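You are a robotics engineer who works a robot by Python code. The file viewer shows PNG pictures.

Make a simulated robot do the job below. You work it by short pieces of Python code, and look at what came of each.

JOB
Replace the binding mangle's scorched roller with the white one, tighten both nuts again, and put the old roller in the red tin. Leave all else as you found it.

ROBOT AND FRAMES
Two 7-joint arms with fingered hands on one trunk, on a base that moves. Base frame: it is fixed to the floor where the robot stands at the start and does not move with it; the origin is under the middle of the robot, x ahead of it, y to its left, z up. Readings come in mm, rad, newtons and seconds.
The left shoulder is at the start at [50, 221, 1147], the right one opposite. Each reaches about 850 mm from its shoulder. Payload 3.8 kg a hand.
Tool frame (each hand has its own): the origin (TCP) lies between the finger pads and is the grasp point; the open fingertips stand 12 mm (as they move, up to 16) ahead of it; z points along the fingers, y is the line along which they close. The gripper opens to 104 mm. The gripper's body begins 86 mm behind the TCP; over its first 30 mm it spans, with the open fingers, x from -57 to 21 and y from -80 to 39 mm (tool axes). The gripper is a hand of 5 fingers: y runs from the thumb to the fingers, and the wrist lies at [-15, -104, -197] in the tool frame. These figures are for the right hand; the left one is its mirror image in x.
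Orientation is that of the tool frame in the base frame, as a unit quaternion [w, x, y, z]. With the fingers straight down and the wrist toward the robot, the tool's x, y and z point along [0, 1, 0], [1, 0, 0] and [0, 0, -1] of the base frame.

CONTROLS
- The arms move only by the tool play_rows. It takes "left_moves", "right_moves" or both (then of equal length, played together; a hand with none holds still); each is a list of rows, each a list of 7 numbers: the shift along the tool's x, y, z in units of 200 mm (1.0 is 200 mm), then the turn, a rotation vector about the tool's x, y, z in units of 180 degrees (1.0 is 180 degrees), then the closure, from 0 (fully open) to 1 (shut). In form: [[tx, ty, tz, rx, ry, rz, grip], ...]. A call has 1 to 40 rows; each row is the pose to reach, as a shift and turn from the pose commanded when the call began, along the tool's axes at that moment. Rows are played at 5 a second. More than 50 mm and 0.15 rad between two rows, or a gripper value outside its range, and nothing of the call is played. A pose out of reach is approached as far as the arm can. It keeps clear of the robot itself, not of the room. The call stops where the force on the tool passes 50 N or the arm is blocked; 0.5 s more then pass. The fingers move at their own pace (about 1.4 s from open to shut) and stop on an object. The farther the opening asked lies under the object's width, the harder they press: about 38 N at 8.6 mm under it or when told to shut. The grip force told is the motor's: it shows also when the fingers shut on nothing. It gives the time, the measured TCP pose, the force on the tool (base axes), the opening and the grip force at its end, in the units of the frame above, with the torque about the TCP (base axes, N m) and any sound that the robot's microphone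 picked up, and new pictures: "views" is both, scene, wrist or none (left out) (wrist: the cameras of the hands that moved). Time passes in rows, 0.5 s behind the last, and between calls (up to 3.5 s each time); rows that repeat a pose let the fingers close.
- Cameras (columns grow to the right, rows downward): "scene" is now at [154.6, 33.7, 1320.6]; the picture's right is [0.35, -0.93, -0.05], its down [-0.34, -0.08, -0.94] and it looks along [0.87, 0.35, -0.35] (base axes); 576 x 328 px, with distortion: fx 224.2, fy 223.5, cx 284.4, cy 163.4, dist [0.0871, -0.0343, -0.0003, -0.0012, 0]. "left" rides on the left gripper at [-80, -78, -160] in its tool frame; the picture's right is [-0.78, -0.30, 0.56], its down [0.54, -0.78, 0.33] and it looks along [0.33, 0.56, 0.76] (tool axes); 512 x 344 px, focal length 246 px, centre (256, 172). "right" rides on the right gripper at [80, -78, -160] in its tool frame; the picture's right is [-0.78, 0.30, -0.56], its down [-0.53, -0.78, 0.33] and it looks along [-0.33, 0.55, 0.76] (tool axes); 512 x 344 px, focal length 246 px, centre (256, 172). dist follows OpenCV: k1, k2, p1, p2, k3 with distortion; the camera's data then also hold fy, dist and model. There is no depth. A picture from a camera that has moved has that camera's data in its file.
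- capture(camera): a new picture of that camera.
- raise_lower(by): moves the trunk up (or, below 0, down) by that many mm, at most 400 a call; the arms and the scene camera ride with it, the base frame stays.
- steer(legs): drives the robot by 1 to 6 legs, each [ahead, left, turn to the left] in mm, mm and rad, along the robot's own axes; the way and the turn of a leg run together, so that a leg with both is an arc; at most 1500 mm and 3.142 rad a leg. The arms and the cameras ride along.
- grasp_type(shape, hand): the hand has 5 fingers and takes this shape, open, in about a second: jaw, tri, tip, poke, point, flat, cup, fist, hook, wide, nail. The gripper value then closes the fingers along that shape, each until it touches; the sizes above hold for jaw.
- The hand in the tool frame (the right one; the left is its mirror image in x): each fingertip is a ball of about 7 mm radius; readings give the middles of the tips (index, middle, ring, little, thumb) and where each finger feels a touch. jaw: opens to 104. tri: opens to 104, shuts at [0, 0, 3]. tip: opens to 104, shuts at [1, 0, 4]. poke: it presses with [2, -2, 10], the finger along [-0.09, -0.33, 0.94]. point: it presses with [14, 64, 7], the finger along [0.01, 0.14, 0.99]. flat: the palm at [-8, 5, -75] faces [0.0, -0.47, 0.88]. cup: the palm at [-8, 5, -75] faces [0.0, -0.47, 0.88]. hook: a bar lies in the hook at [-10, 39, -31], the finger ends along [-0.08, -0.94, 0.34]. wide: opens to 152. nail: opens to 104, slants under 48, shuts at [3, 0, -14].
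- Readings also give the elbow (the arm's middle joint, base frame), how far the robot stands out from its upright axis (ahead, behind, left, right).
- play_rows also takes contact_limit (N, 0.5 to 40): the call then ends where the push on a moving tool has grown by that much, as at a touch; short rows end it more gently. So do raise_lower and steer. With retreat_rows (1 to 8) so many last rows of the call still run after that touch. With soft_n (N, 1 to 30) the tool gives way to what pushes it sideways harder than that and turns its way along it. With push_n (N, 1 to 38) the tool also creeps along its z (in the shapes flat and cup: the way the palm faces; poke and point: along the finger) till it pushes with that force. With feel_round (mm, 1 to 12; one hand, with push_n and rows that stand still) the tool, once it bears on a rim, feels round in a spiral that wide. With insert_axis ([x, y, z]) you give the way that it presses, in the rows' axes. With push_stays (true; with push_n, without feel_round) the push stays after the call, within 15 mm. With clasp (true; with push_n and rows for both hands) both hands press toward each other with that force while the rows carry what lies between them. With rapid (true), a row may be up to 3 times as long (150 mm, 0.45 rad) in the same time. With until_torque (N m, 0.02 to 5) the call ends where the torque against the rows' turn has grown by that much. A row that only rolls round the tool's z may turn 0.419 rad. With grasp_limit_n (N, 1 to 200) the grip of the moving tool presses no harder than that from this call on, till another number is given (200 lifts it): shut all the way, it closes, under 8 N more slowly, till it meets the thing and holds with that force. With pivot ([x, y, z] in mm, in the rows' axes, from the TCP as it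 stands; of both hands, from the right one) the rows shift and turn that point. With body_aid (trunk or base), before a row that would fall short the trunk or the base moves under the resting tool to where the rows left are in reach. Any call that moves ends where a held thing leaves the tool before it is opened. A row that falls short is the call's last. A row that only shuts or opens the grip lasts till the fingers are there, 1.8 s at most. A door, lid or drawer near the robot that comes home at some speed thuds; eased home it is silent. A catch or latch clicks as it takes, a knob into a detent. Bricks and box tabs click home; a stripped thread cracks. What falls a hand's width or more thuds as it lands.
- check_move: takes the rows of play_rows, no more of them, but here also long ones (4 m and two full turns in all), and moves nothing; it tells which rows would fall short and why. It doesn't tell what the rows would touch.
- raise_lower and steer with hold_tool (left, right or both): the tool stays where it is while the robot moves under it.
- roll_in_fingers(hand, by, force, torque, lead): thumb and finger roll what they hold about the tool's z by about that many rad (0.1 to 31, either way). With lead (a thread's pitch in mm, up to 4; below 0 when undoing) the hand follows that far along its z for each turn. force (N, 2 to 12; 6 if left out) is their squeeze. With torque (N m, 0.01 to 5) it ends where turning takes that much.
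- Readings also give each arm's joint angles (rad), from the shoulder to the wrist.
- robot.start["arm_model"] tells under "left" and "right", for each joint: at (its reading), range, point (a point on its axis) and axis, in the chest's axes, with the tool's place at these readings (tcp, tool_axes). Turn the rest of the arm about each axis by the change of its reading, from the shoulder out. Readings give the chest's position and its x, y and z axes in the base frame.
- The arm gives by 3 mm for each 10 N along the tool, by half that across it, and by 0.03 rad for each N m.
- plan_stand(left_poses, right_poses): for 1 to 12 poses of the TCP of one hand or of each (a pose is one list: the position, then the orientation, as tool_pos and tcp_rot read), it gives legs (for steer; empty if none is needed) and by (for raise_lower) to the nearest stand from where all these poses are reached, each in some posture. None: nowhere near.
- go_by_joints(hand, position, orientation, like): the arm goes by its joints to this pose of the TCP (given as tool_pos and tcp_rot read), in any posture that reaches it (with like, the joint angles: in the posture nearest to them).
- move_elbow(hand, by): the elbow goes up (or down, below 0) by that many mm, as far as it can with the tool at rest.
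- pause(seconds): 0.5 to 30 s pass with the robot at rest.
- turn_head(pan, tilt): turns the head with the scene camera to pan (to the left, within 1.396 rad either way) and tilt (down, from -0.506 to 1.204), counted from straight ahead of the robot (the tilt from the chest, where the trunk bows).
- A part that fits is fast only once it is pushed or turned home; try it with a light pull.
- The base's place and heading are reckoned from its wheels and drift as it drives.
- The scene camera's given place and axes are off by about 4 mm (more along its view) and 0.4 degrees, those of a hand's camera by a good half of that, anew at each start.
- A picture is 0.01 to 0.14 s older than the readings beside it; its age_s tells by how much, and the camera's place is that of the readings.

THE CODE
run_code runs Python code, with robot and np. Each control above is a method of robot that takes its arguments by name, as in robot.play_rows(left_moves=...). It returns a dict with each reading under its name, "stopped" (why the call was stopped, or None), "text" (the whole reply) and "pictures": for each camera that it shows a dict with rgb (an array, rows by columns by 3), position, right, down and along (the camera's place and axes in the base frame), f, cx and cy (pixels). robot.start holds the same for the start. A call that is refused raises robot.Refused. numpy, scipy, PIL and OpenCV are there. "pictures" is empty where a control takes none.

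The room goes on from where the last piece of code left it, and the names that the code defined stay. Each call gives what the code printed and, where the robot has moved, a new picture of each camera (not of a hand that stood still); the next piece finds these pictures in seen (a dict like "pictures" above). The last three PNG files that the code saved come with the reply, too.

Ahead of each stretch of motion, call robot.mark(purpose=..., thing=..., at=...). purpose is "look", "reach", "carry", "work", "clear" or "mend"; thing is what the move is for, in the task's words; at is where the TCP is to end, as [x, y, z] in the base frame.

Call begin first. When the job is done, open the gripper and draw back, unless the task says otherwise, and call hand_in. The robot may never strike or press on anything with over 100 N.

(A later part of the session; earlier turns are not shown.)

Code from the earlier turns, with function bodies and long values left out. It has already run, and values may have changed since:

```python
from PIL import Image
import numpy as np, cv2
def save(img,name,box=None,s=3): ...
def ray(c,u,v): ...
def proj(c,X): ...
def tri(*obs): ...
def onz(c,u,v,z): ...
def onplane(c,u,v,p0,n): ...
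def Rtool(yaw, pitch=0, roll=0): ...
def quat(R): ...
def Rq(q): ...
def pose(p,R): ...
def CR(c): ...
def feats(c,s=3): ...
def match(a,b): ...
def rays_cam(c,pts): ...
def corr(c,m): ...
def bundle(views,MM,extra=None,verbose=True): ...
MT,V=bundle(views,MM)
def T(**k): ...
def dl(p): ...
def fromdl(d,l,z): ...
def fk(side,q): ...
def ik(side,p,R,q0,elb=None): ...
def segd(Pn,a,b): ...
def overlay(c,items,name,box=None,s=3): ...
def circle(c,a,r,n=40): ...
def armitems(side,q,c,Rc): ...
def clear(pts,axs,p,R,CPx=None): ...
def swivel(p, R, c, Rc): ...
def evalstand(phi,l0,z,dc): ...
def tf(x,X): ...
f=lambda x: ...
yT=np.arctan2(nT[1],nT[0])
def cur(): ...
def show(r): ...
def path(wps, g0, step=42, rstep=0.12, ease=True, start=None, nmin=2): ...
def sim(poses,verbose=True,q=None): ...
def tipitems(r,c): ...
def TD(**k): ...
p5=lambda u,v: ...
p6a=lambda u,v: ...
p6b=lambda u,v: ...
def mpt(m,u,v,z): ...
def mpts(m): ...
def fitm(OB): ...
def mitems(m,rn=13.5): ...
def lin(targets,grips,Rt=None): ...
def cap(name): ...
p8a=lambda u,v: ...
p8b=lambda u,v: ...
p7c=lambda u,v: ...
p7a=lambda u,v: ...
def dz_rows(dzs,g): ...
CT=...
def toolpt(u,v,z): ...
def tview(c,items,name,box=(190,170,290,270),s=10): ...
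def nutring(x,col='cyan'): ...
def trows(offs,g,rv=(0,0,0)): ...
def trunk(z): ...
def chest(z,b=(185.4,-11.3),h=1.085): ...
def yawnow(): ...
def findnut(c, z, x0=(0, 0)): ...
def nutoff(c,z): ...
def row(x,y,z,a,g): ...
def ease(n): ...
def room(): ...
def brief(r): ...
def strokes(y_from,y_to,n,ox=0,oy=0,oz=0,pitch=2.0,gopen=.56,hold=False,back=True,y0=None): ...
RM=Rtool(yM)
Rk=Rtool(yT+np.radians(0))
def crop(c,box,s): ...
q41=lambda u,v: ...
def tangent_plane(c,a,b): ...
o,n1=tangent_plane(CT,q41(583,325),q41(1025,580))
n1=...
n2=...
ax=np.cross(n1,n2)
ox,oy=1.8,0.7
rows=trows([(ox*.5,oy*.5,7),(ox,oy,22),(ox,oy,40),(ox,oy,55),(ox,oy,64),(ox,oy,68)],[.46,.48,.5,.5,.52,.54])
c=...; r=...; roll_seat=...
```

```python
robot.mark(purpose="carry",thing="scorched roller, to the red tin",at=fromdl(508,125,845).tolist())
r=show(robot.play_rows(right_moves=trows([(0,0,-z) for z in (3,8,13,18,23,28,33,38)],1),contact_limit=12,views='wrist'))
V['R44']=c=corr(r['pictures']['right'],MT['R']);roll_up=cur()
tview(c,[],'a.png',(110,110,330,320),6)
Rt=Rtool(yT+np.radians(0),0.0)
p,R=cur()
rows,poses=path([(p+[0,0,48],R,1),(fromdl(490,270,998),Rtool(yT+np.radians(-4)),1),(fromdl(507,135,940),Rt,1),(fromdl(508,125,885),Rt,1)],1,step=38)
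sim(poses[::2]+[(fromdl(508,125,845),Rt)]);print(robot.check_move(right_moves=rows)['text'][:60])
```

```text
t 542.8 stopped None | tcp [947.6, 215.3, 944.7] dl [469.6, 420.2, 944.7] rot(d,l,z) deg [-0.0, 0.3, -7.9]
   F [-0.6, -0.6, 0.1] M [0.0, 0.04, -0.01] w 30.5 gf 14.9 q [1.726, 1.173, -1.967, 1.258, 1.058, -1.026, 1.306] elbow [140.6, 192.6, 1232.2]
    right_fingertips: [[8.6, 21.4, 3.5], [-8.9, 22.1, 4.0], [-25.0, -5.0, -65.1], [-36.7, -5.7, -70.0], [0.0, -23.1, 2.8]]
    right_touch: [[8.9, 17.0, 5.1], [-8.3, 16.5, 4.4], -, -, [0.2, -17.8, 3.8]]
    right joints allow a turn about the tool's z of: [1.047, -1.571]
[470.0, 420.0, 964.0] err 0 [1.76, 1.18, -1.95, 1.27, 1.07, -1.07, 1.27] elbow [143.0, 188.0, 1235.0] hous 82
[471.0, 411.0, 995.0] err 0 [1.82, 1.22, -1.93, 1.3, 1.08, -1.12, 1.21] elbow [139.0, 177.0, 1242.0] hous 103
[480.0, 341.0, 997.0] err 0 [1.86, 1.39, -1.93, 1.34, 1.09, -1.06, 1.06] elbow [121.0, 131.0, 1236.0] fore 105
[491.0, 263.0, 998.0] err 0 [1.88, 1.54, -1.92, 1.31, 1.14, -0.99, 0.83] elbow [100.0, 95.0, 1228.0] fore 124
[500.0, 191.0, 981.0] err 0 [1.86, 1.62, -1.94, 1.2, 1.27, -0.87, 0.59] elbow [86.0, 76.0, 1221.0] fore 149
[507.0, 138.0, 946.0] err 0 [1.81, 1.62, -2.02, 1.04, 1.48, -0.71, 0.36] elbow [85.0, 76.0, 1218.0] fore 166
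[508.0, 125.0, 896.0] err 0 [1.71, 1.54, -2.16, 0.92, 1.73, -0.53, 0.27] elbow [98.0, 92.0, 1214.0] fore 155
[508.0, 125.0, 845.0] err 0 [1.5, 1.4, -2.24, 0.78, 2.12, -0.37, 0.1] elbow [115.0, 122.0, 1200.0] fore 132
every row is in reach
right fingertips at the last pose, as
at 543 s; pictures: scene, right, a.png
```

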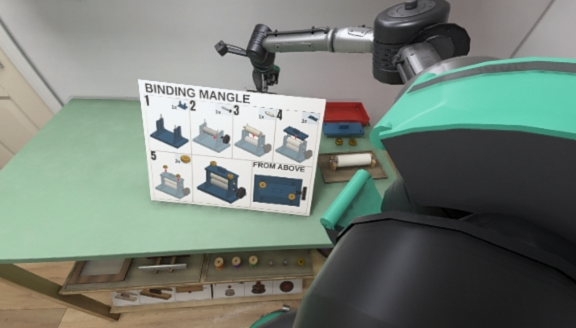

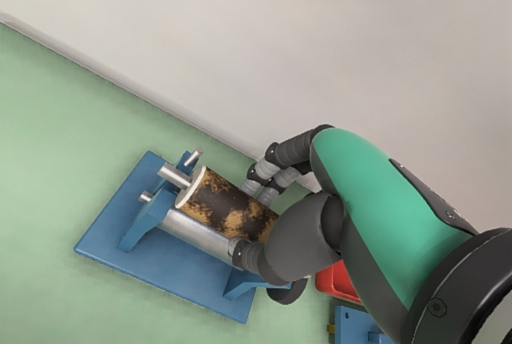

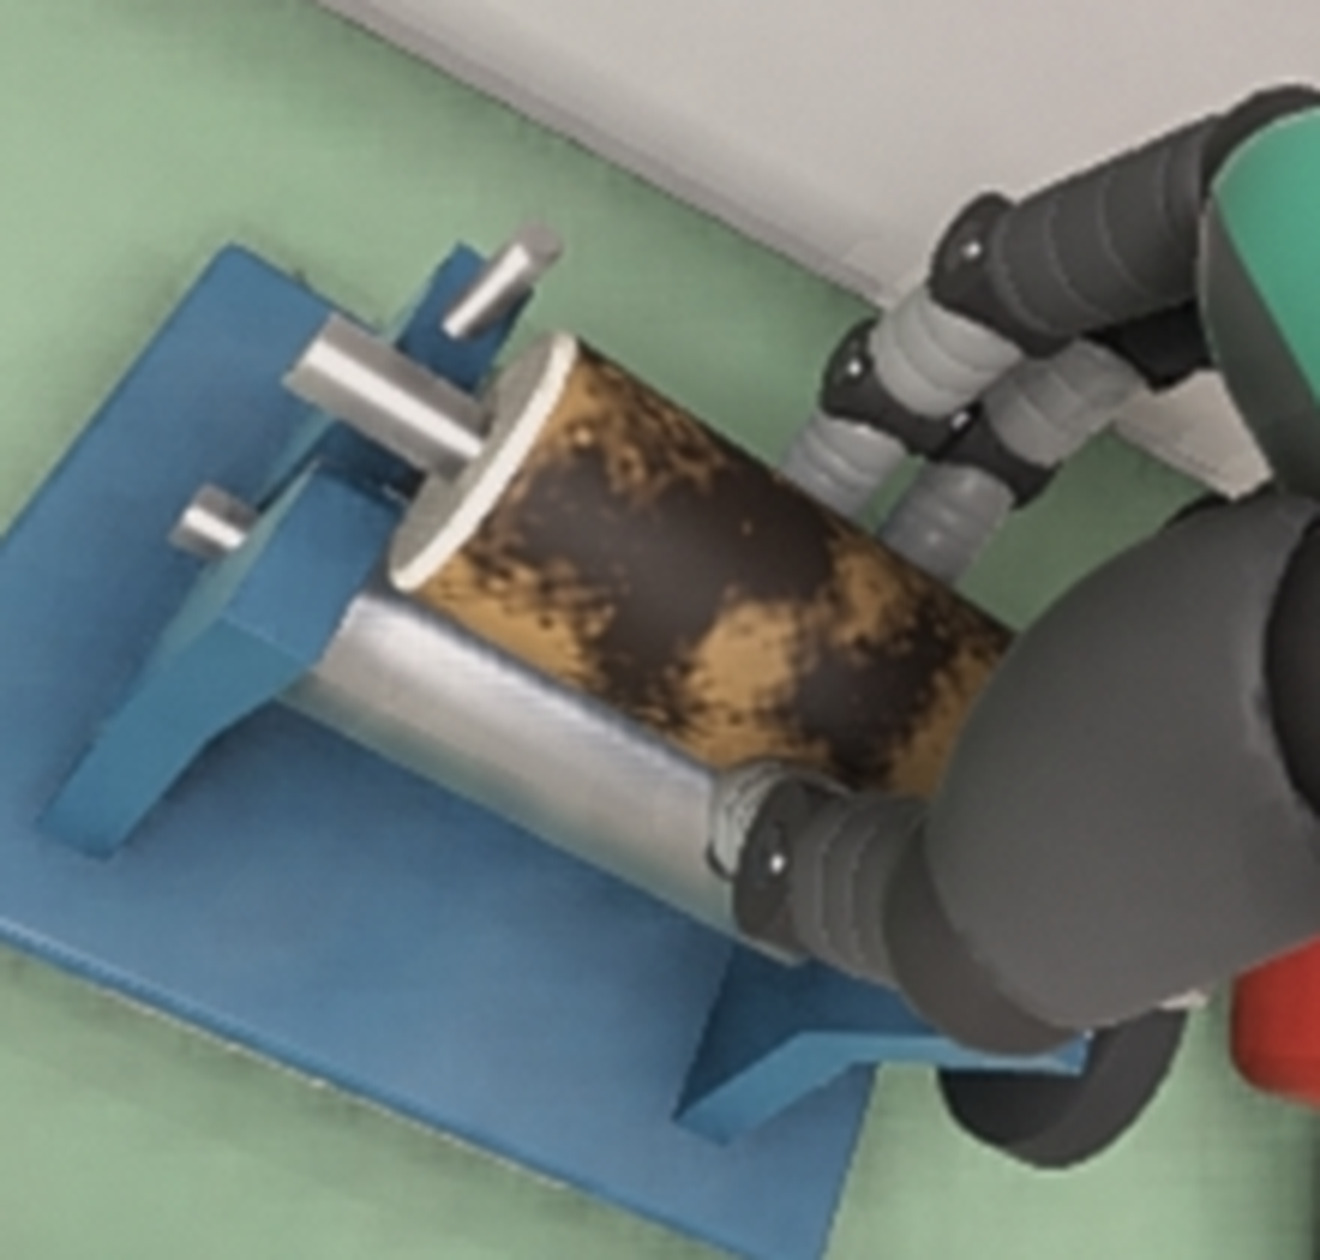

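```python
robot.mark(purpose="carry",thing="scorched roller, to the red tin",at=fromdl(509,123,845).tolist())
rows,poses=path([(p+[0,0,48],R,1),(fromdl(490,270,998),Rtool(yT+np.radians(-4)),1),(fromdl(508,133,940),Rt,1),(fromdl(509,123,880),Rt,1)],1,step=38)
r=show(robot.play_rows(right_moves=rows,views='wrist'));print(room())
V['R45']=c=corr(r['pictures']['right'],MT['R'])
p,R=cur()
foot=[np.r_[(p+R@[x,y,0])[:2],857] for x,y in((74,18),(74,-18),(-74,-18),(-74,18),(74,18))]
overlay(c,[(foot,'yellow','line')],'a.png',(70,70,370,340),4.5)
```

```text
t 546.1 stopped None | tcp [1060.2, -62.9, 879.8] dl [509.3, 122.7, 879.8] rot(d,l,z) deg [0.3, -0.4, -0.5]
   F [0.0, 0.5, -1.5] M [0.04, 0.0, -0.01] w 30.2 gf 14.8 q [1.506, 1.51, -2.035, 0.883, 1.813, -0.476, 0.241] elbow [99.5, 97.4, 1207.8]
    right_fingertips: [[8.6, 21.4, 3.5], [-8.9, 22.1, 4.0], [-25.0, -5.0, -65.1], [-36.7, -5.7, -70.0], [0.0, -23.1, 2.8]]
    right_touch: [[9.3, 16.6, 5.2], [-9.6, 17.2, 5.0], -, -, [0.6, -17.8, 3.9]]
    right joints allow a turn about the tool's z of: [0.0, 0.0]
('fore', 152)
at 546 s; pictures: scene, right, a.png
```

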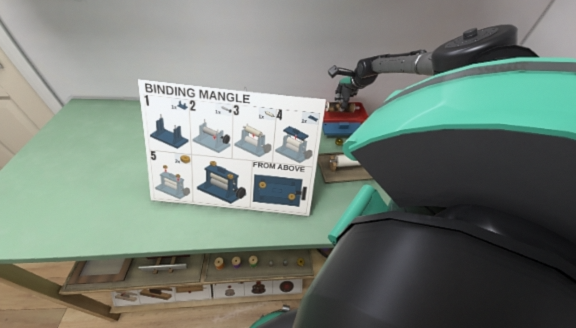

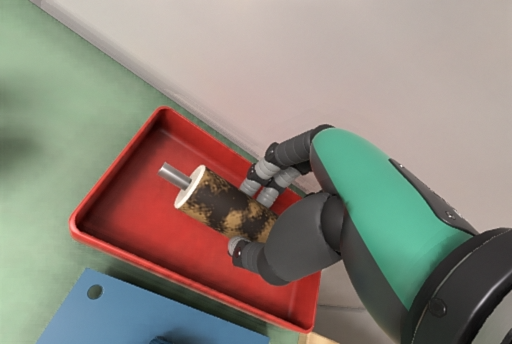

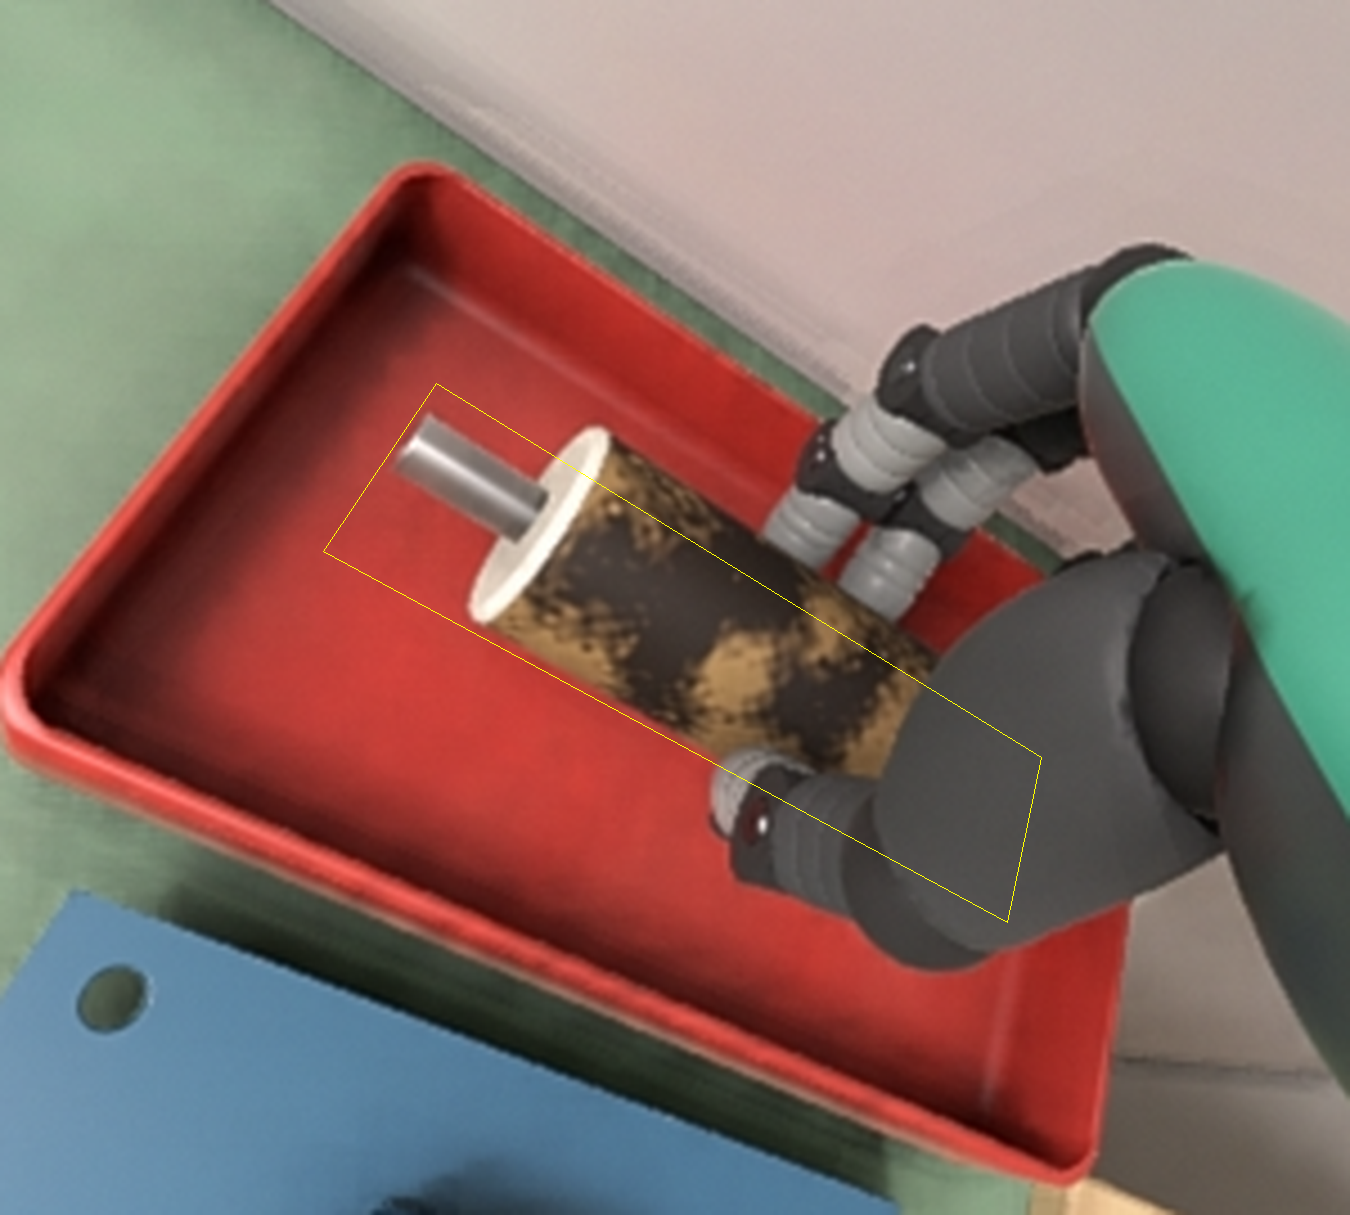

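```python
Sw=corr(seen['scene'],MT['S'])
r=show(robot.play_rows(right_moves=trows([(0,0,z) for z in (5,10,15,20,25,29,31.5,33,34,35,36,37,38,39,40,41,42)],1),contact_limit=4,views='wrist'))
if r['stopped'] and 'force' in r['stopped'] and cur()[0][2]<850:
    robot.mark(purpose="clear",thing="scorched roller",at=(cur()[0]+[0,0,60]).tolist())
    r=show(robot.play_rows(right_moves=trows([(0,0,0),(0,0,-3),(0,0,-14),(0,0,-35),(0,0,-55),(0,0,-64)],[.56,.54,.52,.5,.5,.5]),views='both'))
    V['R46']=c=corr(r['pictures']['right'],MT['R']);V['S46']=corr(r['pictures']['scene'],MT['S'])
    save(c['rgb'],'a.png',(70,70,370,340),4)
    save(V['S46']['rgb'],'b.png',(310,135,400,195),14)
print('white L',TD(R3=(70+628/6,767/6),R0=(210,74),S3=(250+736/8,140+552/8)))
print('white R',TD(R3=(70+933/6,862/6),R0=(270.5,102)))
```

```text
t 548.5 stopped stopped in row 9 (right hand): the force on the tool changed by as much as was asked; the commanded pose now lies on the row's line, as far along as the tool got | tcp [1058.6, -62.6, 849.6] dl [507.9, 123.4, 849.6] rot(d,l,z) deg [0.3, -0.4, -0.5]
   F [-1.4, 0.2, 0.9] M [0.0, -0.03, 0.0] w 30.2 gf 15.7 q [1.367, 1.428, -2.044, 0.789, 2.028, -0.394, 0.134] elbow [111.2, 119.3, 1199.6]
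    right_fingertips: [[9.2, 21.6, 4.0], [-8.4, 20.3, 3.8], [-25.0, -5.0, -65.1], [-36.7, -5.7, -70.0], [0.0, -23.1, 2.8]]
    right_touch: [[9.3, 17.0, 5.3], [-9.2, 17.2, 5.5], -, -, [-0.2, -18.0, 4.3]]
    right joints allow a turn about the tool's z of: [0.0, 0.0]
    stopped in row 9 (right hand): the force on the tool changed by as much as was asked; the commanded pose now lies on the row's line, as far along as the tool got
t 550.9 stopped None | tcp [1057.7, -63.7, 912.9] dl [506.7, 122.6, 912.9] rot(d,l,z) deg [0.4, -0.3, -0.0]
   F [0.0, -0.1, 0.3] M [0.05, -0.01, 0.01] w 50.8 gf 0.1 q [1.548, 1.578, -1.925, 0.951, 1.669, -0.578, 0.272] elbow [90.6, 85.4, 1216.2]
    right_fingertips: [[7.6, 32.5, 4.7], [-9.4, 32.7, 3.9], [-24.8, -7.8, -54.9], [-35.7, -8.0, -62.6], [-0.1, -34.1, 2.8]]
    right joints allow a turn about the tool's z of: [1.222, 0.0]
white L ([238.1, 209.9, 860.5], [0.4, 1.7, 2.0])
white R ([260.6, 58.4, 850.2], [0.3, 0.3])
at 551 s; pictures: scene, right, a.png, b.png
```

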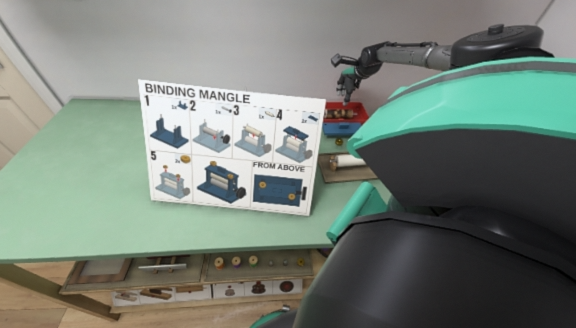

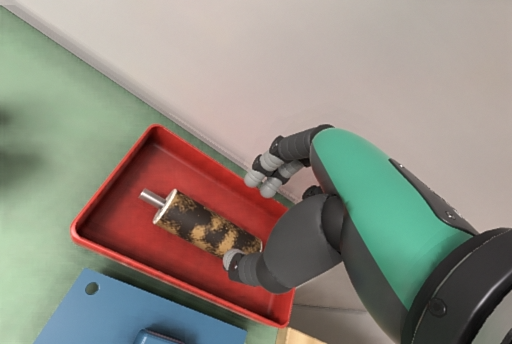

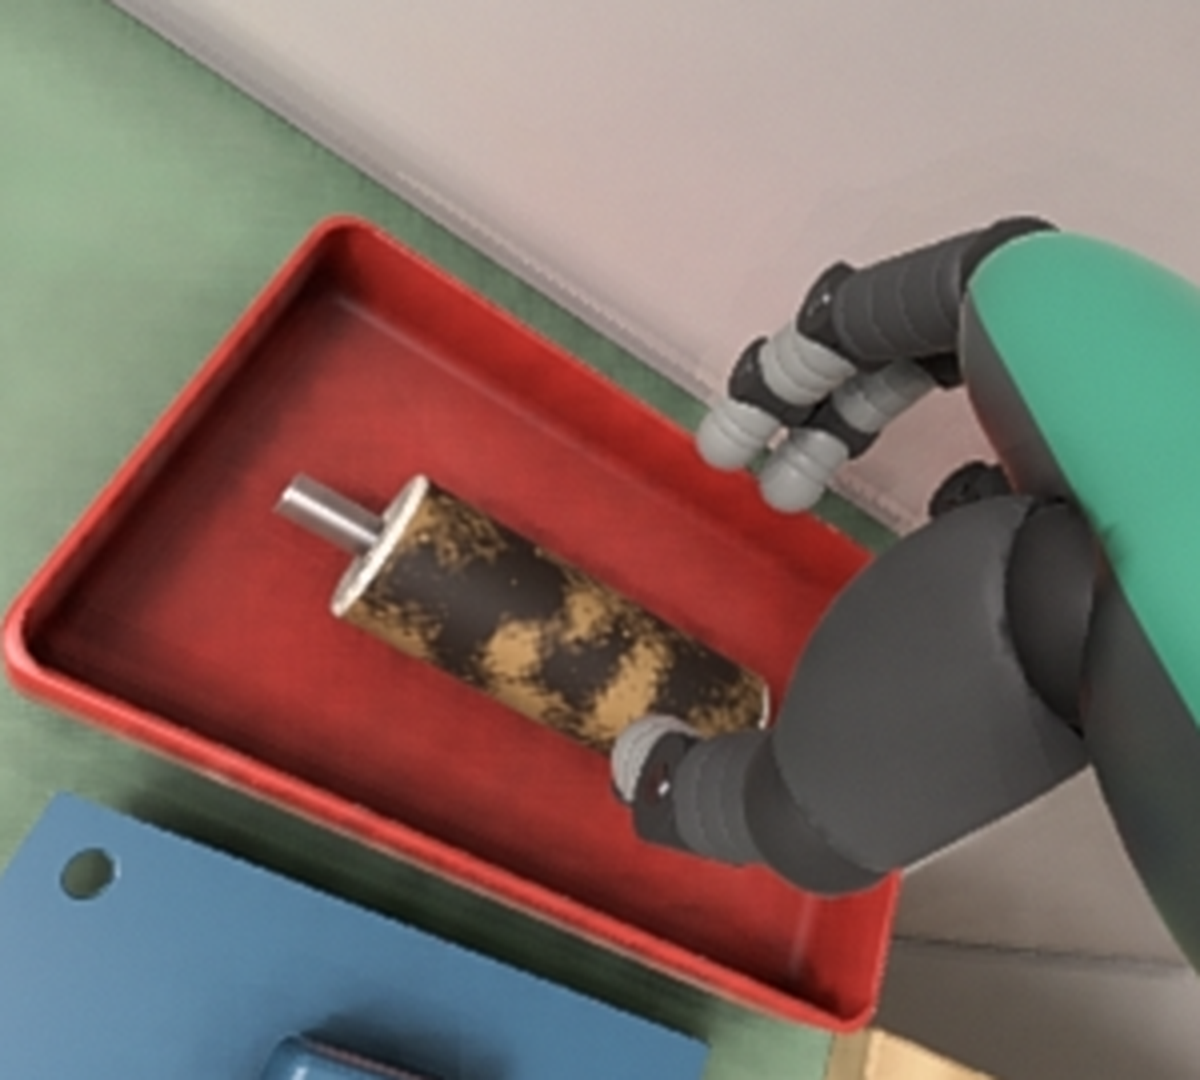

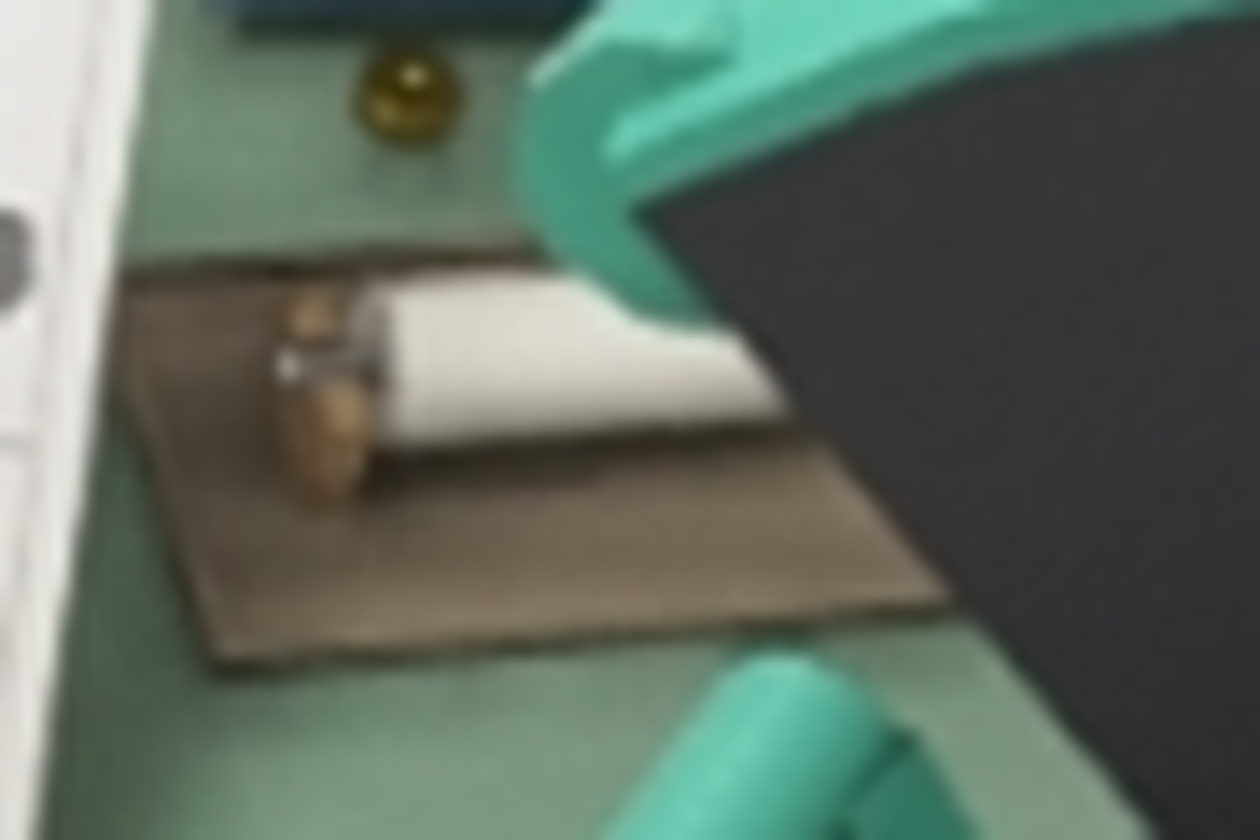

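```python
Rw=Rtool(yT+np.radians(5.5))
rows,poses=path([(fromdl(430,115,945),Rtool(yT+np.radians(2)),.48),(fromdl(300,122,940),Rw,.45),(fromdl(251,131,915),Rw,.45)],.5,step=40)
q=sim(poses);sim([(fromdl(251,133,z),Rw) for z in (895,875,858)],q=q);print(robot.check_move(right_moves=rows)['text'])
```

```text
[492.0, 120.0, 922.0] err 0 [1.58, 1.67, -1.89, 1.08, 1.54, -0.62, 0.35] elbow [76.0, 65.0, 1219.0] fore 171
[463.0, 117.0, 937.0] err 0 [1.6, 1.8, -1.84, 1.27, 1.41, -0.68, 0.42] elbow [48.0, 37.0, 1222.0] cam 152
[429.0, 115.0, 945.0] err 0 [1.59, 1.93, -1.8, 1.46, 1.32, -0.71, 0.48] elbow [17.0, 15.0, 1225.0] cam 123
[392.0, 116.0, 945.0] err 0 [1.58, 2.05, -1.79, 1.63, 1.26, -0.71, 0.53] elbow [-14.0, -2.0, 1228.0] cam 93
[354.0, 118.0, 943.0] err 0 [1.56, 2.17, -1.79, 1.79, 1.21, -0.7, 0.57] elbow [-45.0, -15.0, 1233.0] cam 68
[317.0, 120.0, 941.0] err 0 [1.54, 2.28, -1.8, 1.93, 1.15, -0.69, 0.61] elbow [-76.0, -24.0, 1237.0] cam 53
[283.0, 124.0, 935.0] err 0 [1.53, 2.37, -1.83, 2.05, 1.08, -0.68, 0.67] elbow [-103.0, -29.0, 1240.0] cam 51
[260.0, 129.0, 922.0] err 0 [1.54, 2.42, -1.89, 2.12, 0.99, -0.66, 0.73] elbow [-118.0, -31.0, 1239.0] cam 53
[251.0, 131.0, 915.0] err 0 [1.55, 2.44, -1.92, 2.15, 0.94, -0.66, 0.76] elbow [-124.0, -31.0, 1237.0] cam 55
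[251.0, 133.0, 895.0] err 0 [1.58, 2.42, -1.99, 2.12, 0.87, -0.64, 0.8] elbow [-118.0, -31.0, 1227.0] cam 49
[251.0, 133.0, 875.0] err 0 [1.62, 2.39, -2.06, 2.09, 0.8, -0.61, 0.83] elbow [-113.0, -30.0, 1218.0] cam 47
[251.0, 133.0, 858.0] err 0 [1.66, 2.38, -2.12, 2.06, 0.75, -0.59, 0.86] elbow [-108.0, -29.0, 1209.0] cam 46
every row is in reach
right fingertips at the last pose, as now bent (base frame): [[838.0, -100.0, 911.0], [844.0, -116.0, 911.0], [812.0, -144.0, 970.0], [814.0, -155.0, 977.0], [778.0, -130.0, 912.0]]
at 551 s; pictures: scene
```

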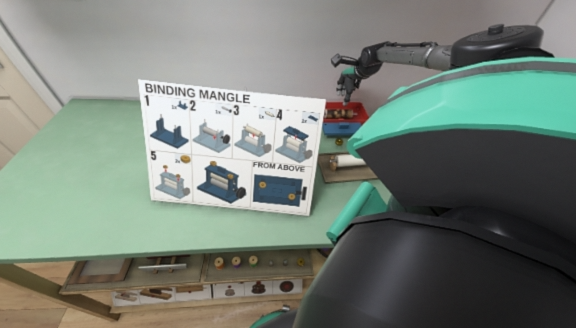

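```python
robot.mark(purpose="reach",thing="white roller",at=fromdl(251,133,858).tolist())
r=show(robot.play_rows(right_moves=rows,views='both'));print(room())
V['R47']=c=corr(r['pictures']['right'],MT['R'])
tview(c,[],'a.png',(110,110,330,320),6)
```

```text
t 553.1 stopped None | tcp [809.6, -116.9, 914.6] dl [253.2, 132.9, 914.6] rot(d,l,z) deg [-0.4, -0.2, 5.4]
   F [0.4, -0.7, 0.1] M [0.0, -0.02, -0.02] w 55.7 gf 0.0 q [1.552, 2.442, -1.911, 2.15, 0.941, -0.668, 0.752] elbow [-125.2, -31.5, 1234.6]
    right_fingertips: [[9.5, 35.2, 3.4], [-8.9, 34.5, 3.6], [-24.8, -7.8, -54.9], [-35.7, -8.0, -62.6], [0.7, -36.1, 2.8]]
    right joints allow a turn about the tool's z of: [2.443, -0.175]
('cam', 51)
at 553 s; pictures: scene, right, a.png
```

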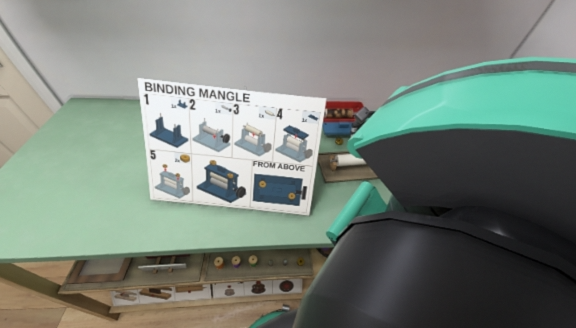

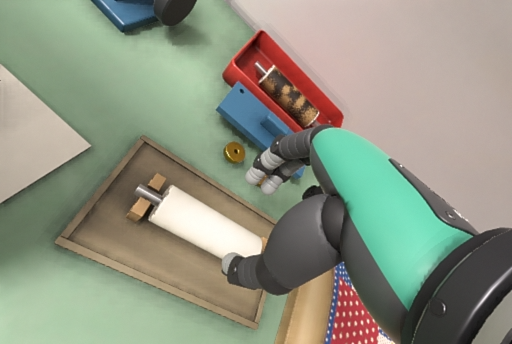

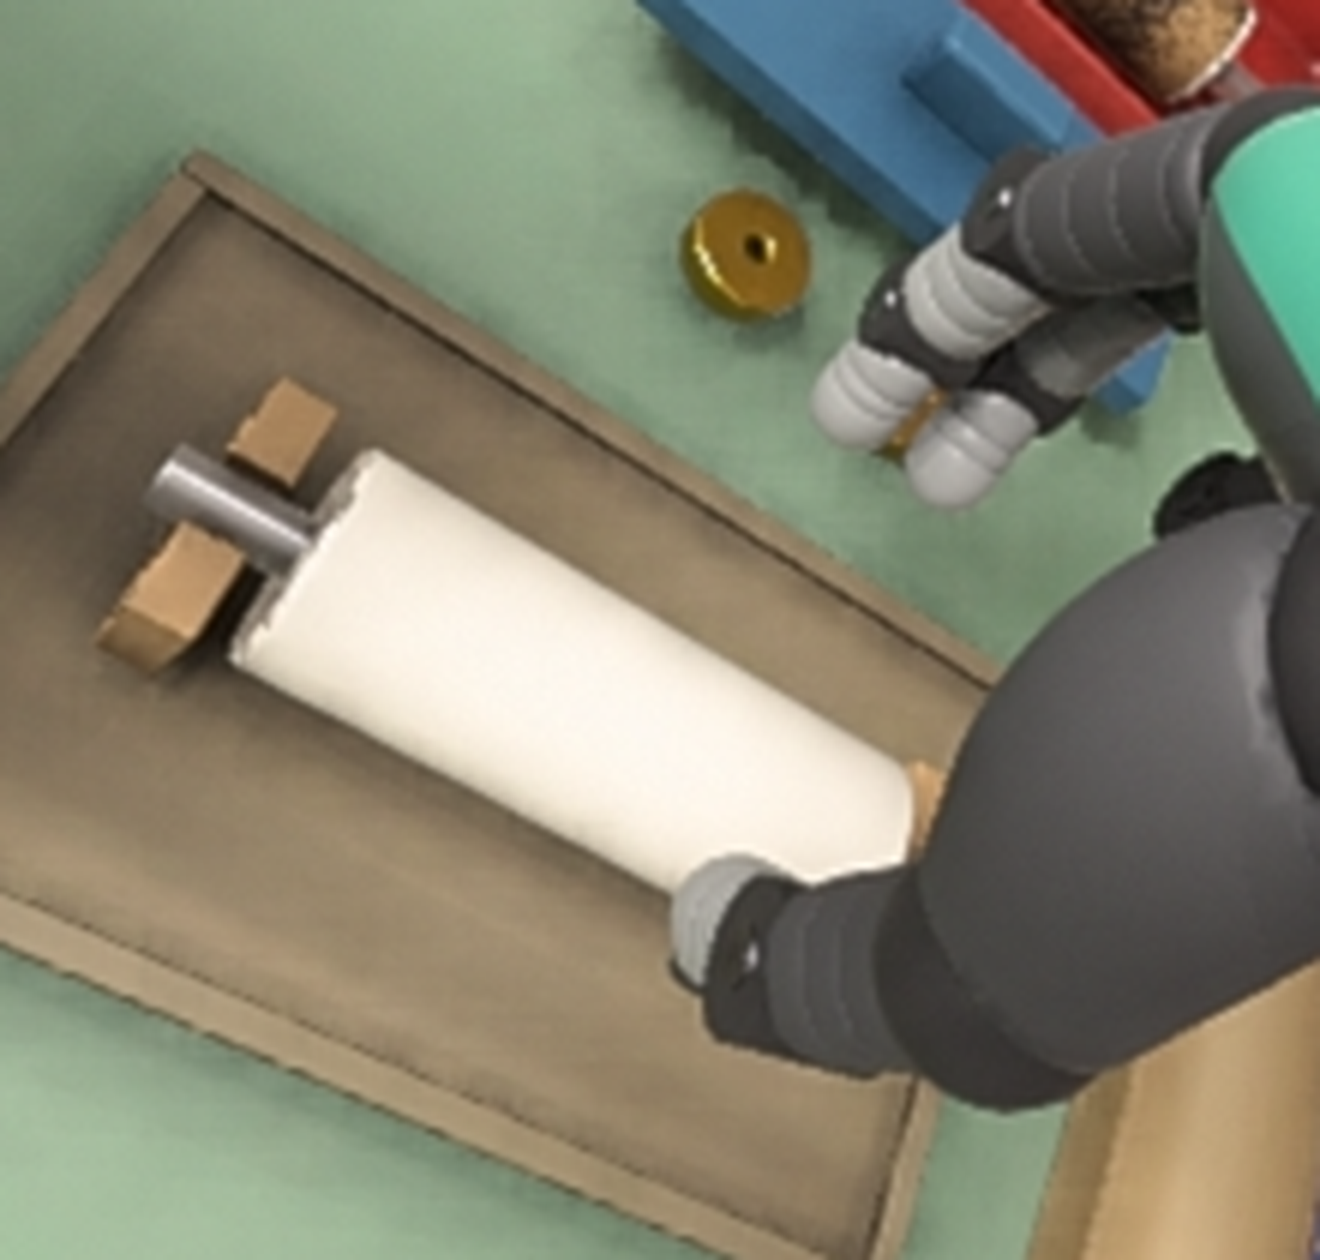

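```python
q6=lambda u,v:(110+u/6,110+v/6)
def cyl(b1,b2,f1,f2,rads,c=CT):
    o,n1=tangent_plane(c,b1,b2);_,n2=tangent_plane(c,f1,f2)
    if n1[1]<0:n1=-n1
    if n2[1]>0:n2=-n2
    ax=np.cross(n1,n2);ax=ax/np.linalg.norm(ax)*np.sign(ax[0]);print(' axis',ax.round(3))
    nm=n1-n2;nm[2]=nm[2];h=np.cross(nm,[0,0,1]);h=h/np.linalg.norm(h)*np.sign(h[0]);print(' level axis yaw (deg, tool)',np.degrees(np.arctan2(h[1],h[0])).round(2))
    for rr in rads:
        yz=np.linalg.solve(np.array([n1[1:],n2[1:]]),np.array([n1@o-rr,n2@o-rr]));print(' r',rr,yz.round(1))
print('old in hand');cyl(q6(580,341),q6(1012,632),q6(415,591),q6(712,772),(17,17.5,18))
print('pin end',toolpt(*q6(308,348),4.5),'cap',toolpt(*q6(485,462),4.5))
print('white');cyl(q6(380,451),q6(900,770),q6(240,666),q6(668,895),(17,17.5,18))
for z in (55,60,65):print(z,'pin end',toolpt(*q6(165,473),z),'cap',toolpt(*q6(303,555),z),'right top',toolpt(*q6(912,815),z-16))
print('tray',toolpt(*q6(197,148),88),toolpt(*q6(997,682),88),toolpt(*q6(0,945),88),toolpt(*q6(720,1260),88))
print(tri((V['R47'],*q6(165,473)),(V['R3'],70+626/6,766/6),(V['R0'],209.5,73.8),(V['S46'],310+285/14,135+366/14)))
```

```text
old in hand
 axis [0.994 0.074 0.083]
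 level axis yaw (deg, tool) 2.02
 r 17 [-6.6 -4.6]
 r 17.5 [-4.4  0.1]
 r 18 [-2.2  4.9]
pin end [73.7 -0.4  4.5] cap [49.8 -1.4  4.5]
white
 axis [ 0.999  0.013 -0.029]
 level axis yaw (deg, tool) 1.3
 r 17 [-6.9 51.1]
 r 17.5 [-4.8 57.2]
 r 18 [-2.7 63.3]
55 pin end [78.8 -3.9 55. ] cap [57.4 -4.7 55. ] right top [-41.7  -0.   39. ]
60 pin end [78.9 -2.2 60. ] cap [56.9 -3.1 60. ] right top [-44.7   1.9  44. ]
65 pin end [78.9 -0.5 65. ] cap [56.4 -1.4 65. ] right top [-47.8   3.9  49. ]
tray [104.8  60.   88. ] [-82.   53.9  88. ] [ 61.8 -61.3  88. ] [-60.7 -63.3  88. ]
(array([778.6, -45.8, 855.9]), [1.6, 0.8, 0.7, 1.1])
at 553 s; pictures: none, as the robot has not moved
```

```python
ox,oy=5.2,-0.8
rows=trows([(ox*.5,oy*.5,7),(ox,oy,21),(ox,oy,37),(ox,oy,49),(ox,oy,56),(ox,oy,58.5)],[.46,.48,.5,.5,.52,.54])
r=show(robot.play_rows(right_moves=rows,views='wrist'));print(room())
V['R48']=c=corr(r['pictures']['right'],MT['R'])
print('white');
im=Image.new('RGB',(1400,720));im.paste(crop(V['R42'],(130,130,305,310),4),(0,0));im.paste(crop(c,(130,130,305,310),4),(700,0));im.save('b.png')
tview(c,[],'a.png',(110,110,330,320),6)
```

```text
t 554.7 stopped None | tcp [807.0, -114.9, 857.5] dl [251.2, 135.5, 857.5] rot(d,l,z) deg [-0.3, 0.0, 5.5]
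   F [0.1, -0.2, 0.6] M [0.0, -0.01, 0.03] w 48.0 gf 0.1 q [1.621, 2.358, -2.119, 2.065, 0.714, -0.581, 0.92] elbow [-103.7, -27.4, 1219.4]
    right_fingertips: [[8.8, 31.1, 4.7], [-8.8, 31.0, 4.5], [-24.8, -7.8, -54.9], [-36.7, -7.3, -61.8], [0.0, -30.9, 2.7]]
    right joints allow a turn about the tool's z of: [2.269, -0.349]
('cam', 43)
white
at 555 s; pictures: scene, right, b.png, a.png
```

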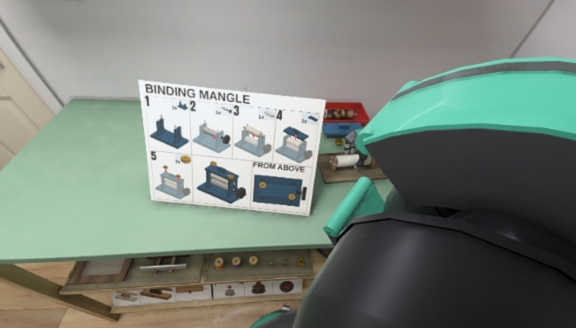

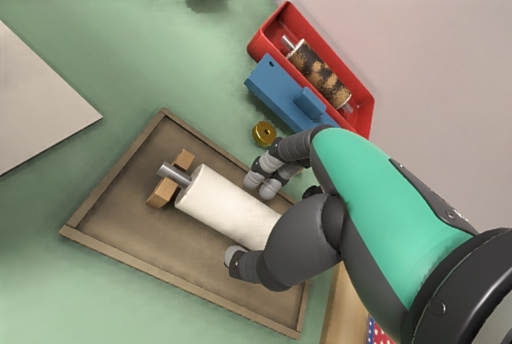

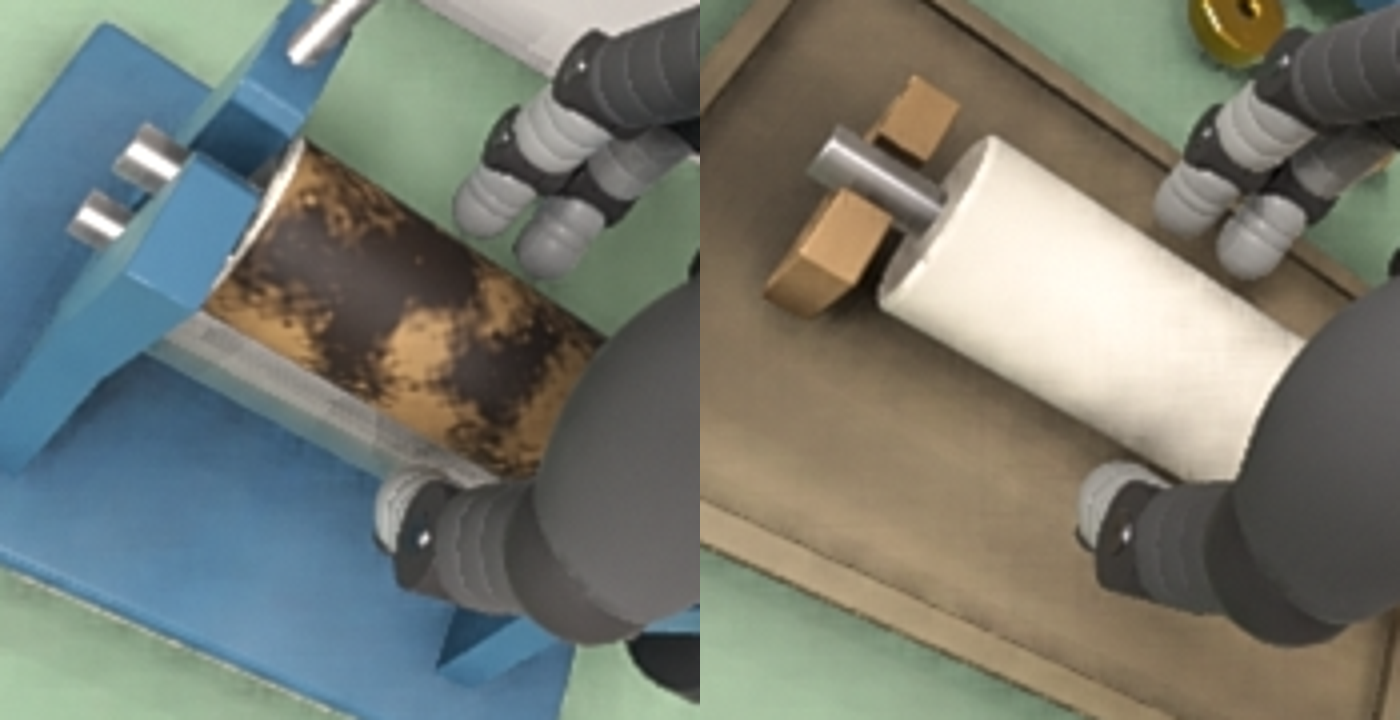

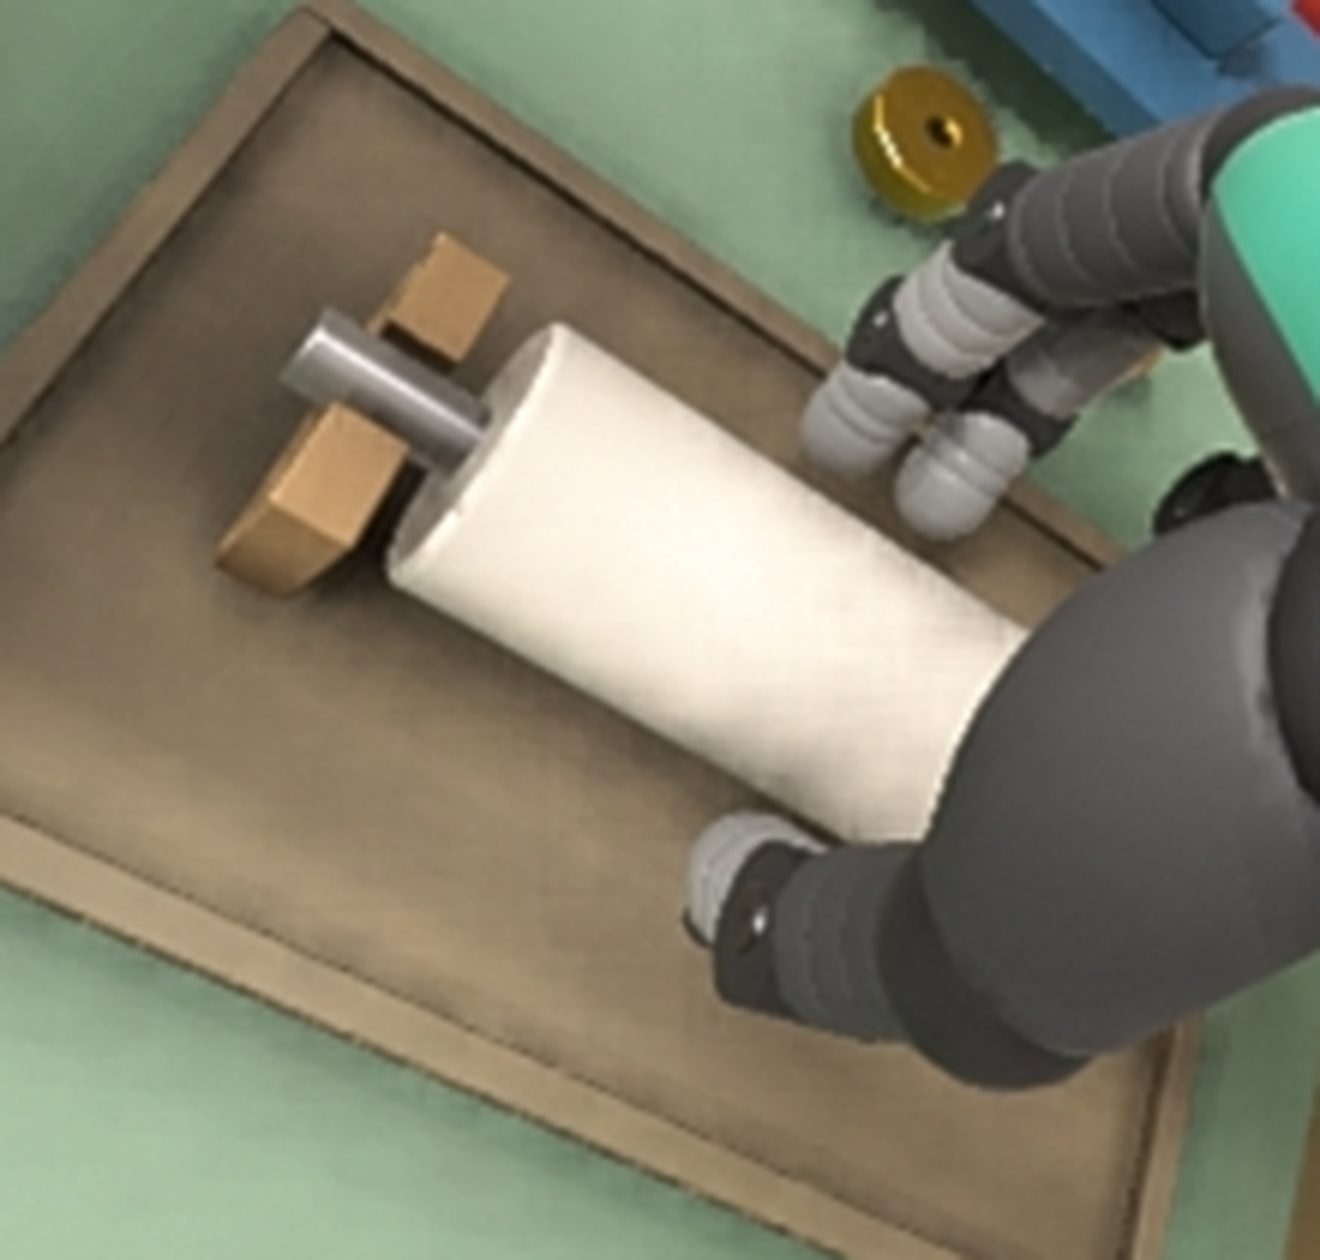

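```python
r=show(robot.play_rows(right_moves=trows([(.8,0.3,0),(.8,0.3,0),(.8,0.3,0)],[.56,1,1]),grasp_limit_n=15))
assert 26<r['right_gripper_width']<36
robot.mark(purpose="carry",thing="white roller, into the mangle's slots",at=roll_seat[0].tolist())
p,R=cur()
rows,poses=path([(p+[0,0,35],R,1),(fromdl(320,130,955),Rtool(yT+np.radians(3)),1),(fromdl(430,190,1000),Rtool(yT+np.radians(-2)),1),(fromdl(466,370,1003),RM,1),(fromdl(469.6,419.6,995),RM,1),(fromdl(469.6,419.6,958),RM,1)],1,step=38)
sim(poses);print(robot.check_move(right_moves=rows)['text'][:60])
```

```text
t 556.6 stopped None | tcp [805.5, -113.3, 857.8] dl [250.1, 137.4, 857.8] rot(d,l,z) deg [-0.3, 0.0, 5.5]
   F [0.5, 0.3, -0.1] M [0.02, 0.01, 0.01] w 30.5 gf 15.4 q [1.627, 2.356, -2.124, 2.065, 0.709, -0.583, 0.925] elbow [-101.5, -24.9, 1215.3]
    right_mean force: [-0.48, 0.01, -0.01]
    right_fingertips: [[8.3, 21.2, 4.5], [-9.4, 21.3, 3.5], [-24.6, -7.0, -60.6], [-36.5, -7.7, -67.5], [-0.3, -23.9, 2.2]]
    right_touch: [[9.2, 17.7, 4.1], [-9.3, 16.9, 4.1], -, -, [0.1, -19.1, 3.0]]
    right joints allow a turn about the tool's z of: [2.269, -0.349]
[250.0, 137.0, 875.0] err 0 [1.58, 2.37, -2.05, 2.1, 0.77, -0.6, 0.89] elbow [-106.0, -29.0, 1225.0] cam 42
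[252.0, 137.0, 901.0] err 0 [1.52, 2.39, -1.95, 2.14, 0.86, -0.63, 0.85] elbow [-112.0, -30.0, 1239.0] cam 46
[274.0, 134.0, 927.0] err 0 [1.48, 2.36, -1.84, 2.09, 0.99, -0.66, 0.79] elbow [-100.0, -28.0, 1249.0] cam 42
[308.0, 130.0, 948.0] err 0 [1.47, 2.29, -1.76, 1.99, 1.11, -0.7, 0.73] elbow [-78.0, -23.0, 1251.0] cam 41
[338.0, 132.0, 965.0] err 0 [1.47, 2.21, -1.69, 1.9, 1.17, -0.76, 0.7] elbow [-55.0, -18.0, 1249.0] cam 53
[372.0, 144.0, 980.0] err 0 [1.48, 2.1, -1.64, 1.79, 1.19, -0.82, 0.7] elbow [-25.0, -6.0, 1245.0] cam 74
[404.0, 164.0, 993.0] err 0 [1.49, 1.98, -1.59, 1.68, 1.2, -0.88, 0.72] elbow [6.0, 9.0, 1241.0] cam 100
[427.0, 185.0, 1000.0] err 0 [1.49, 1.88, -1.56, 1.61, 1.18, -0.93, 0.76] elbow [31.0, 25.0, 1237.0] hous 117
[438.0, 209.0, 1001.0] err 0 [1.49, 1.8, -1.55, 1.57, 1.14, -0.97, 0.83] elbow [48.0, 39.0, 1235.0] hous 113
[447.0, 240.0, 1002.0] err 0 [1.49, 1.71, -1.53, 1.55, 1.09, -1.02, 0.91] elbow [67.0, 56.0, 1232.0] hous 111
[454.0, 277.0, 1002.0] err 0 [1.5, 1.62, -1.52, 1.51, 1.05, -1.08, 1.0] elbow [86.0, 77.0, 1228.0] hous 112
[460.0, 315.0, 1003.0] err 0 [1.5, 1.51, -1.51, 1.47, 1.01, -1.13, 1.07] elbow [104.0, 102.0, 1224.0] fore 103
[464.0, 353.0, 1003.0] err 0 [1.51, 1.41, -1.51, 1.42, 0.99, -1.18, 1.12] elbow [119.0, 128.0, 1221.0] fore 97
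[468.0, 391.0, 1002.0] err 0 [1.52, 1.3, -1.51, 1.35, 0.97, -1.21, 1.15] elbow [132.0, 157.0, 1218.0] fore 93
[470.0, 420.0, 994.0] err 0 [1.51, 1.22, -1.51, 1.29, 0.95, -1.21, 1.18] elbow [139.0, 180.0, 1214.0] fore 88
[470.0, 420.0, 972.0] err 0 [1.47, 1.21, -1.53, 1.28, 0.94, -1.17, 1.21] elbow [140.0, 182.0, 1209.0] fore 75
[470.0, 420.0, 958.0] err 0 [1.45, 1.2, -1.54, 1.27, 0.94, -1.14, 1.23] elbow [140.0, 184.0, 1206.0] fore 67
every row is in reach
right fingertips at the last pose, as
at 557 s; pictures: scene, right
```

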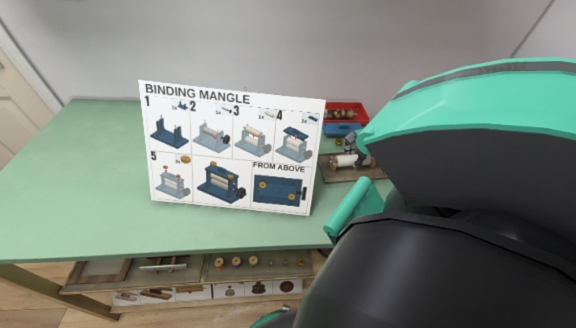

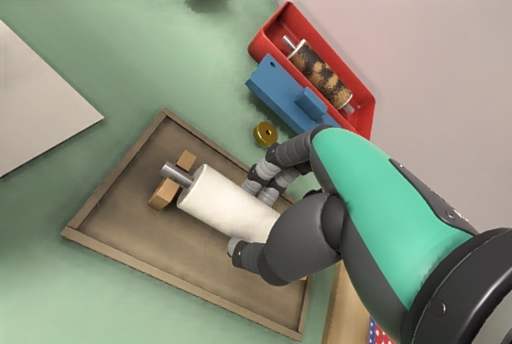

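```python
rows,poses=path([(p+[0,0,35],R,1),(fromdl(320,130,955),Rtool(yT+np.radians(3)),1),(fromdl(430,190,1000),Rtool(yT+np.radians(-2)),1),(fromdl(466,370,1003),RM,1),(fromdl(469.6,417,995),RM,1),(fromdl(469.6,419.6,974.5),RM,1)],1,step=38)
r=show(robot.play_rows(right_moves=rows,views='wrist'));print(room())
V['R49']=c=corr(r['pictures']['right'],MT['R'])
tview(c,[],'a.png',(70,130,330,340),5.5)
```

```text
t 560.3 stopped None | tcp [950.3, 213.9, 972.8] dl [471.9, 418.2, 972.8] rot(d,l,z) deg [-0.0, 0.3, -8.1]
   F [0.9, -0.1, -0.6] M [-0.01, -0.01, 0.01] w 30.5 gf 15.2 q [1.47, 1.206, -1.522, 1.267, 0.949, -1.162, 1.196] elbow [139.3, 183.1, 1207.7]
    right_fingertips: [[8.1, 21.1, 3.7], [-9.4, 21.3, 3.5], [-25.4, -4.1, -66.4], [-36.9, -5.9, -70.2], [-0.3, -23.9, 2.2]]
    right_touch: [[9.1, 17.0, 4.1], [-9.5, 16.7, 3.5], -, -, [-0.4, -18.9, 3.0]]
    right joints allow a turn about the tool's z of: [1.047, -1.571]
('fore', 76)
at 560 s; pictures: scene, right, a.png
```

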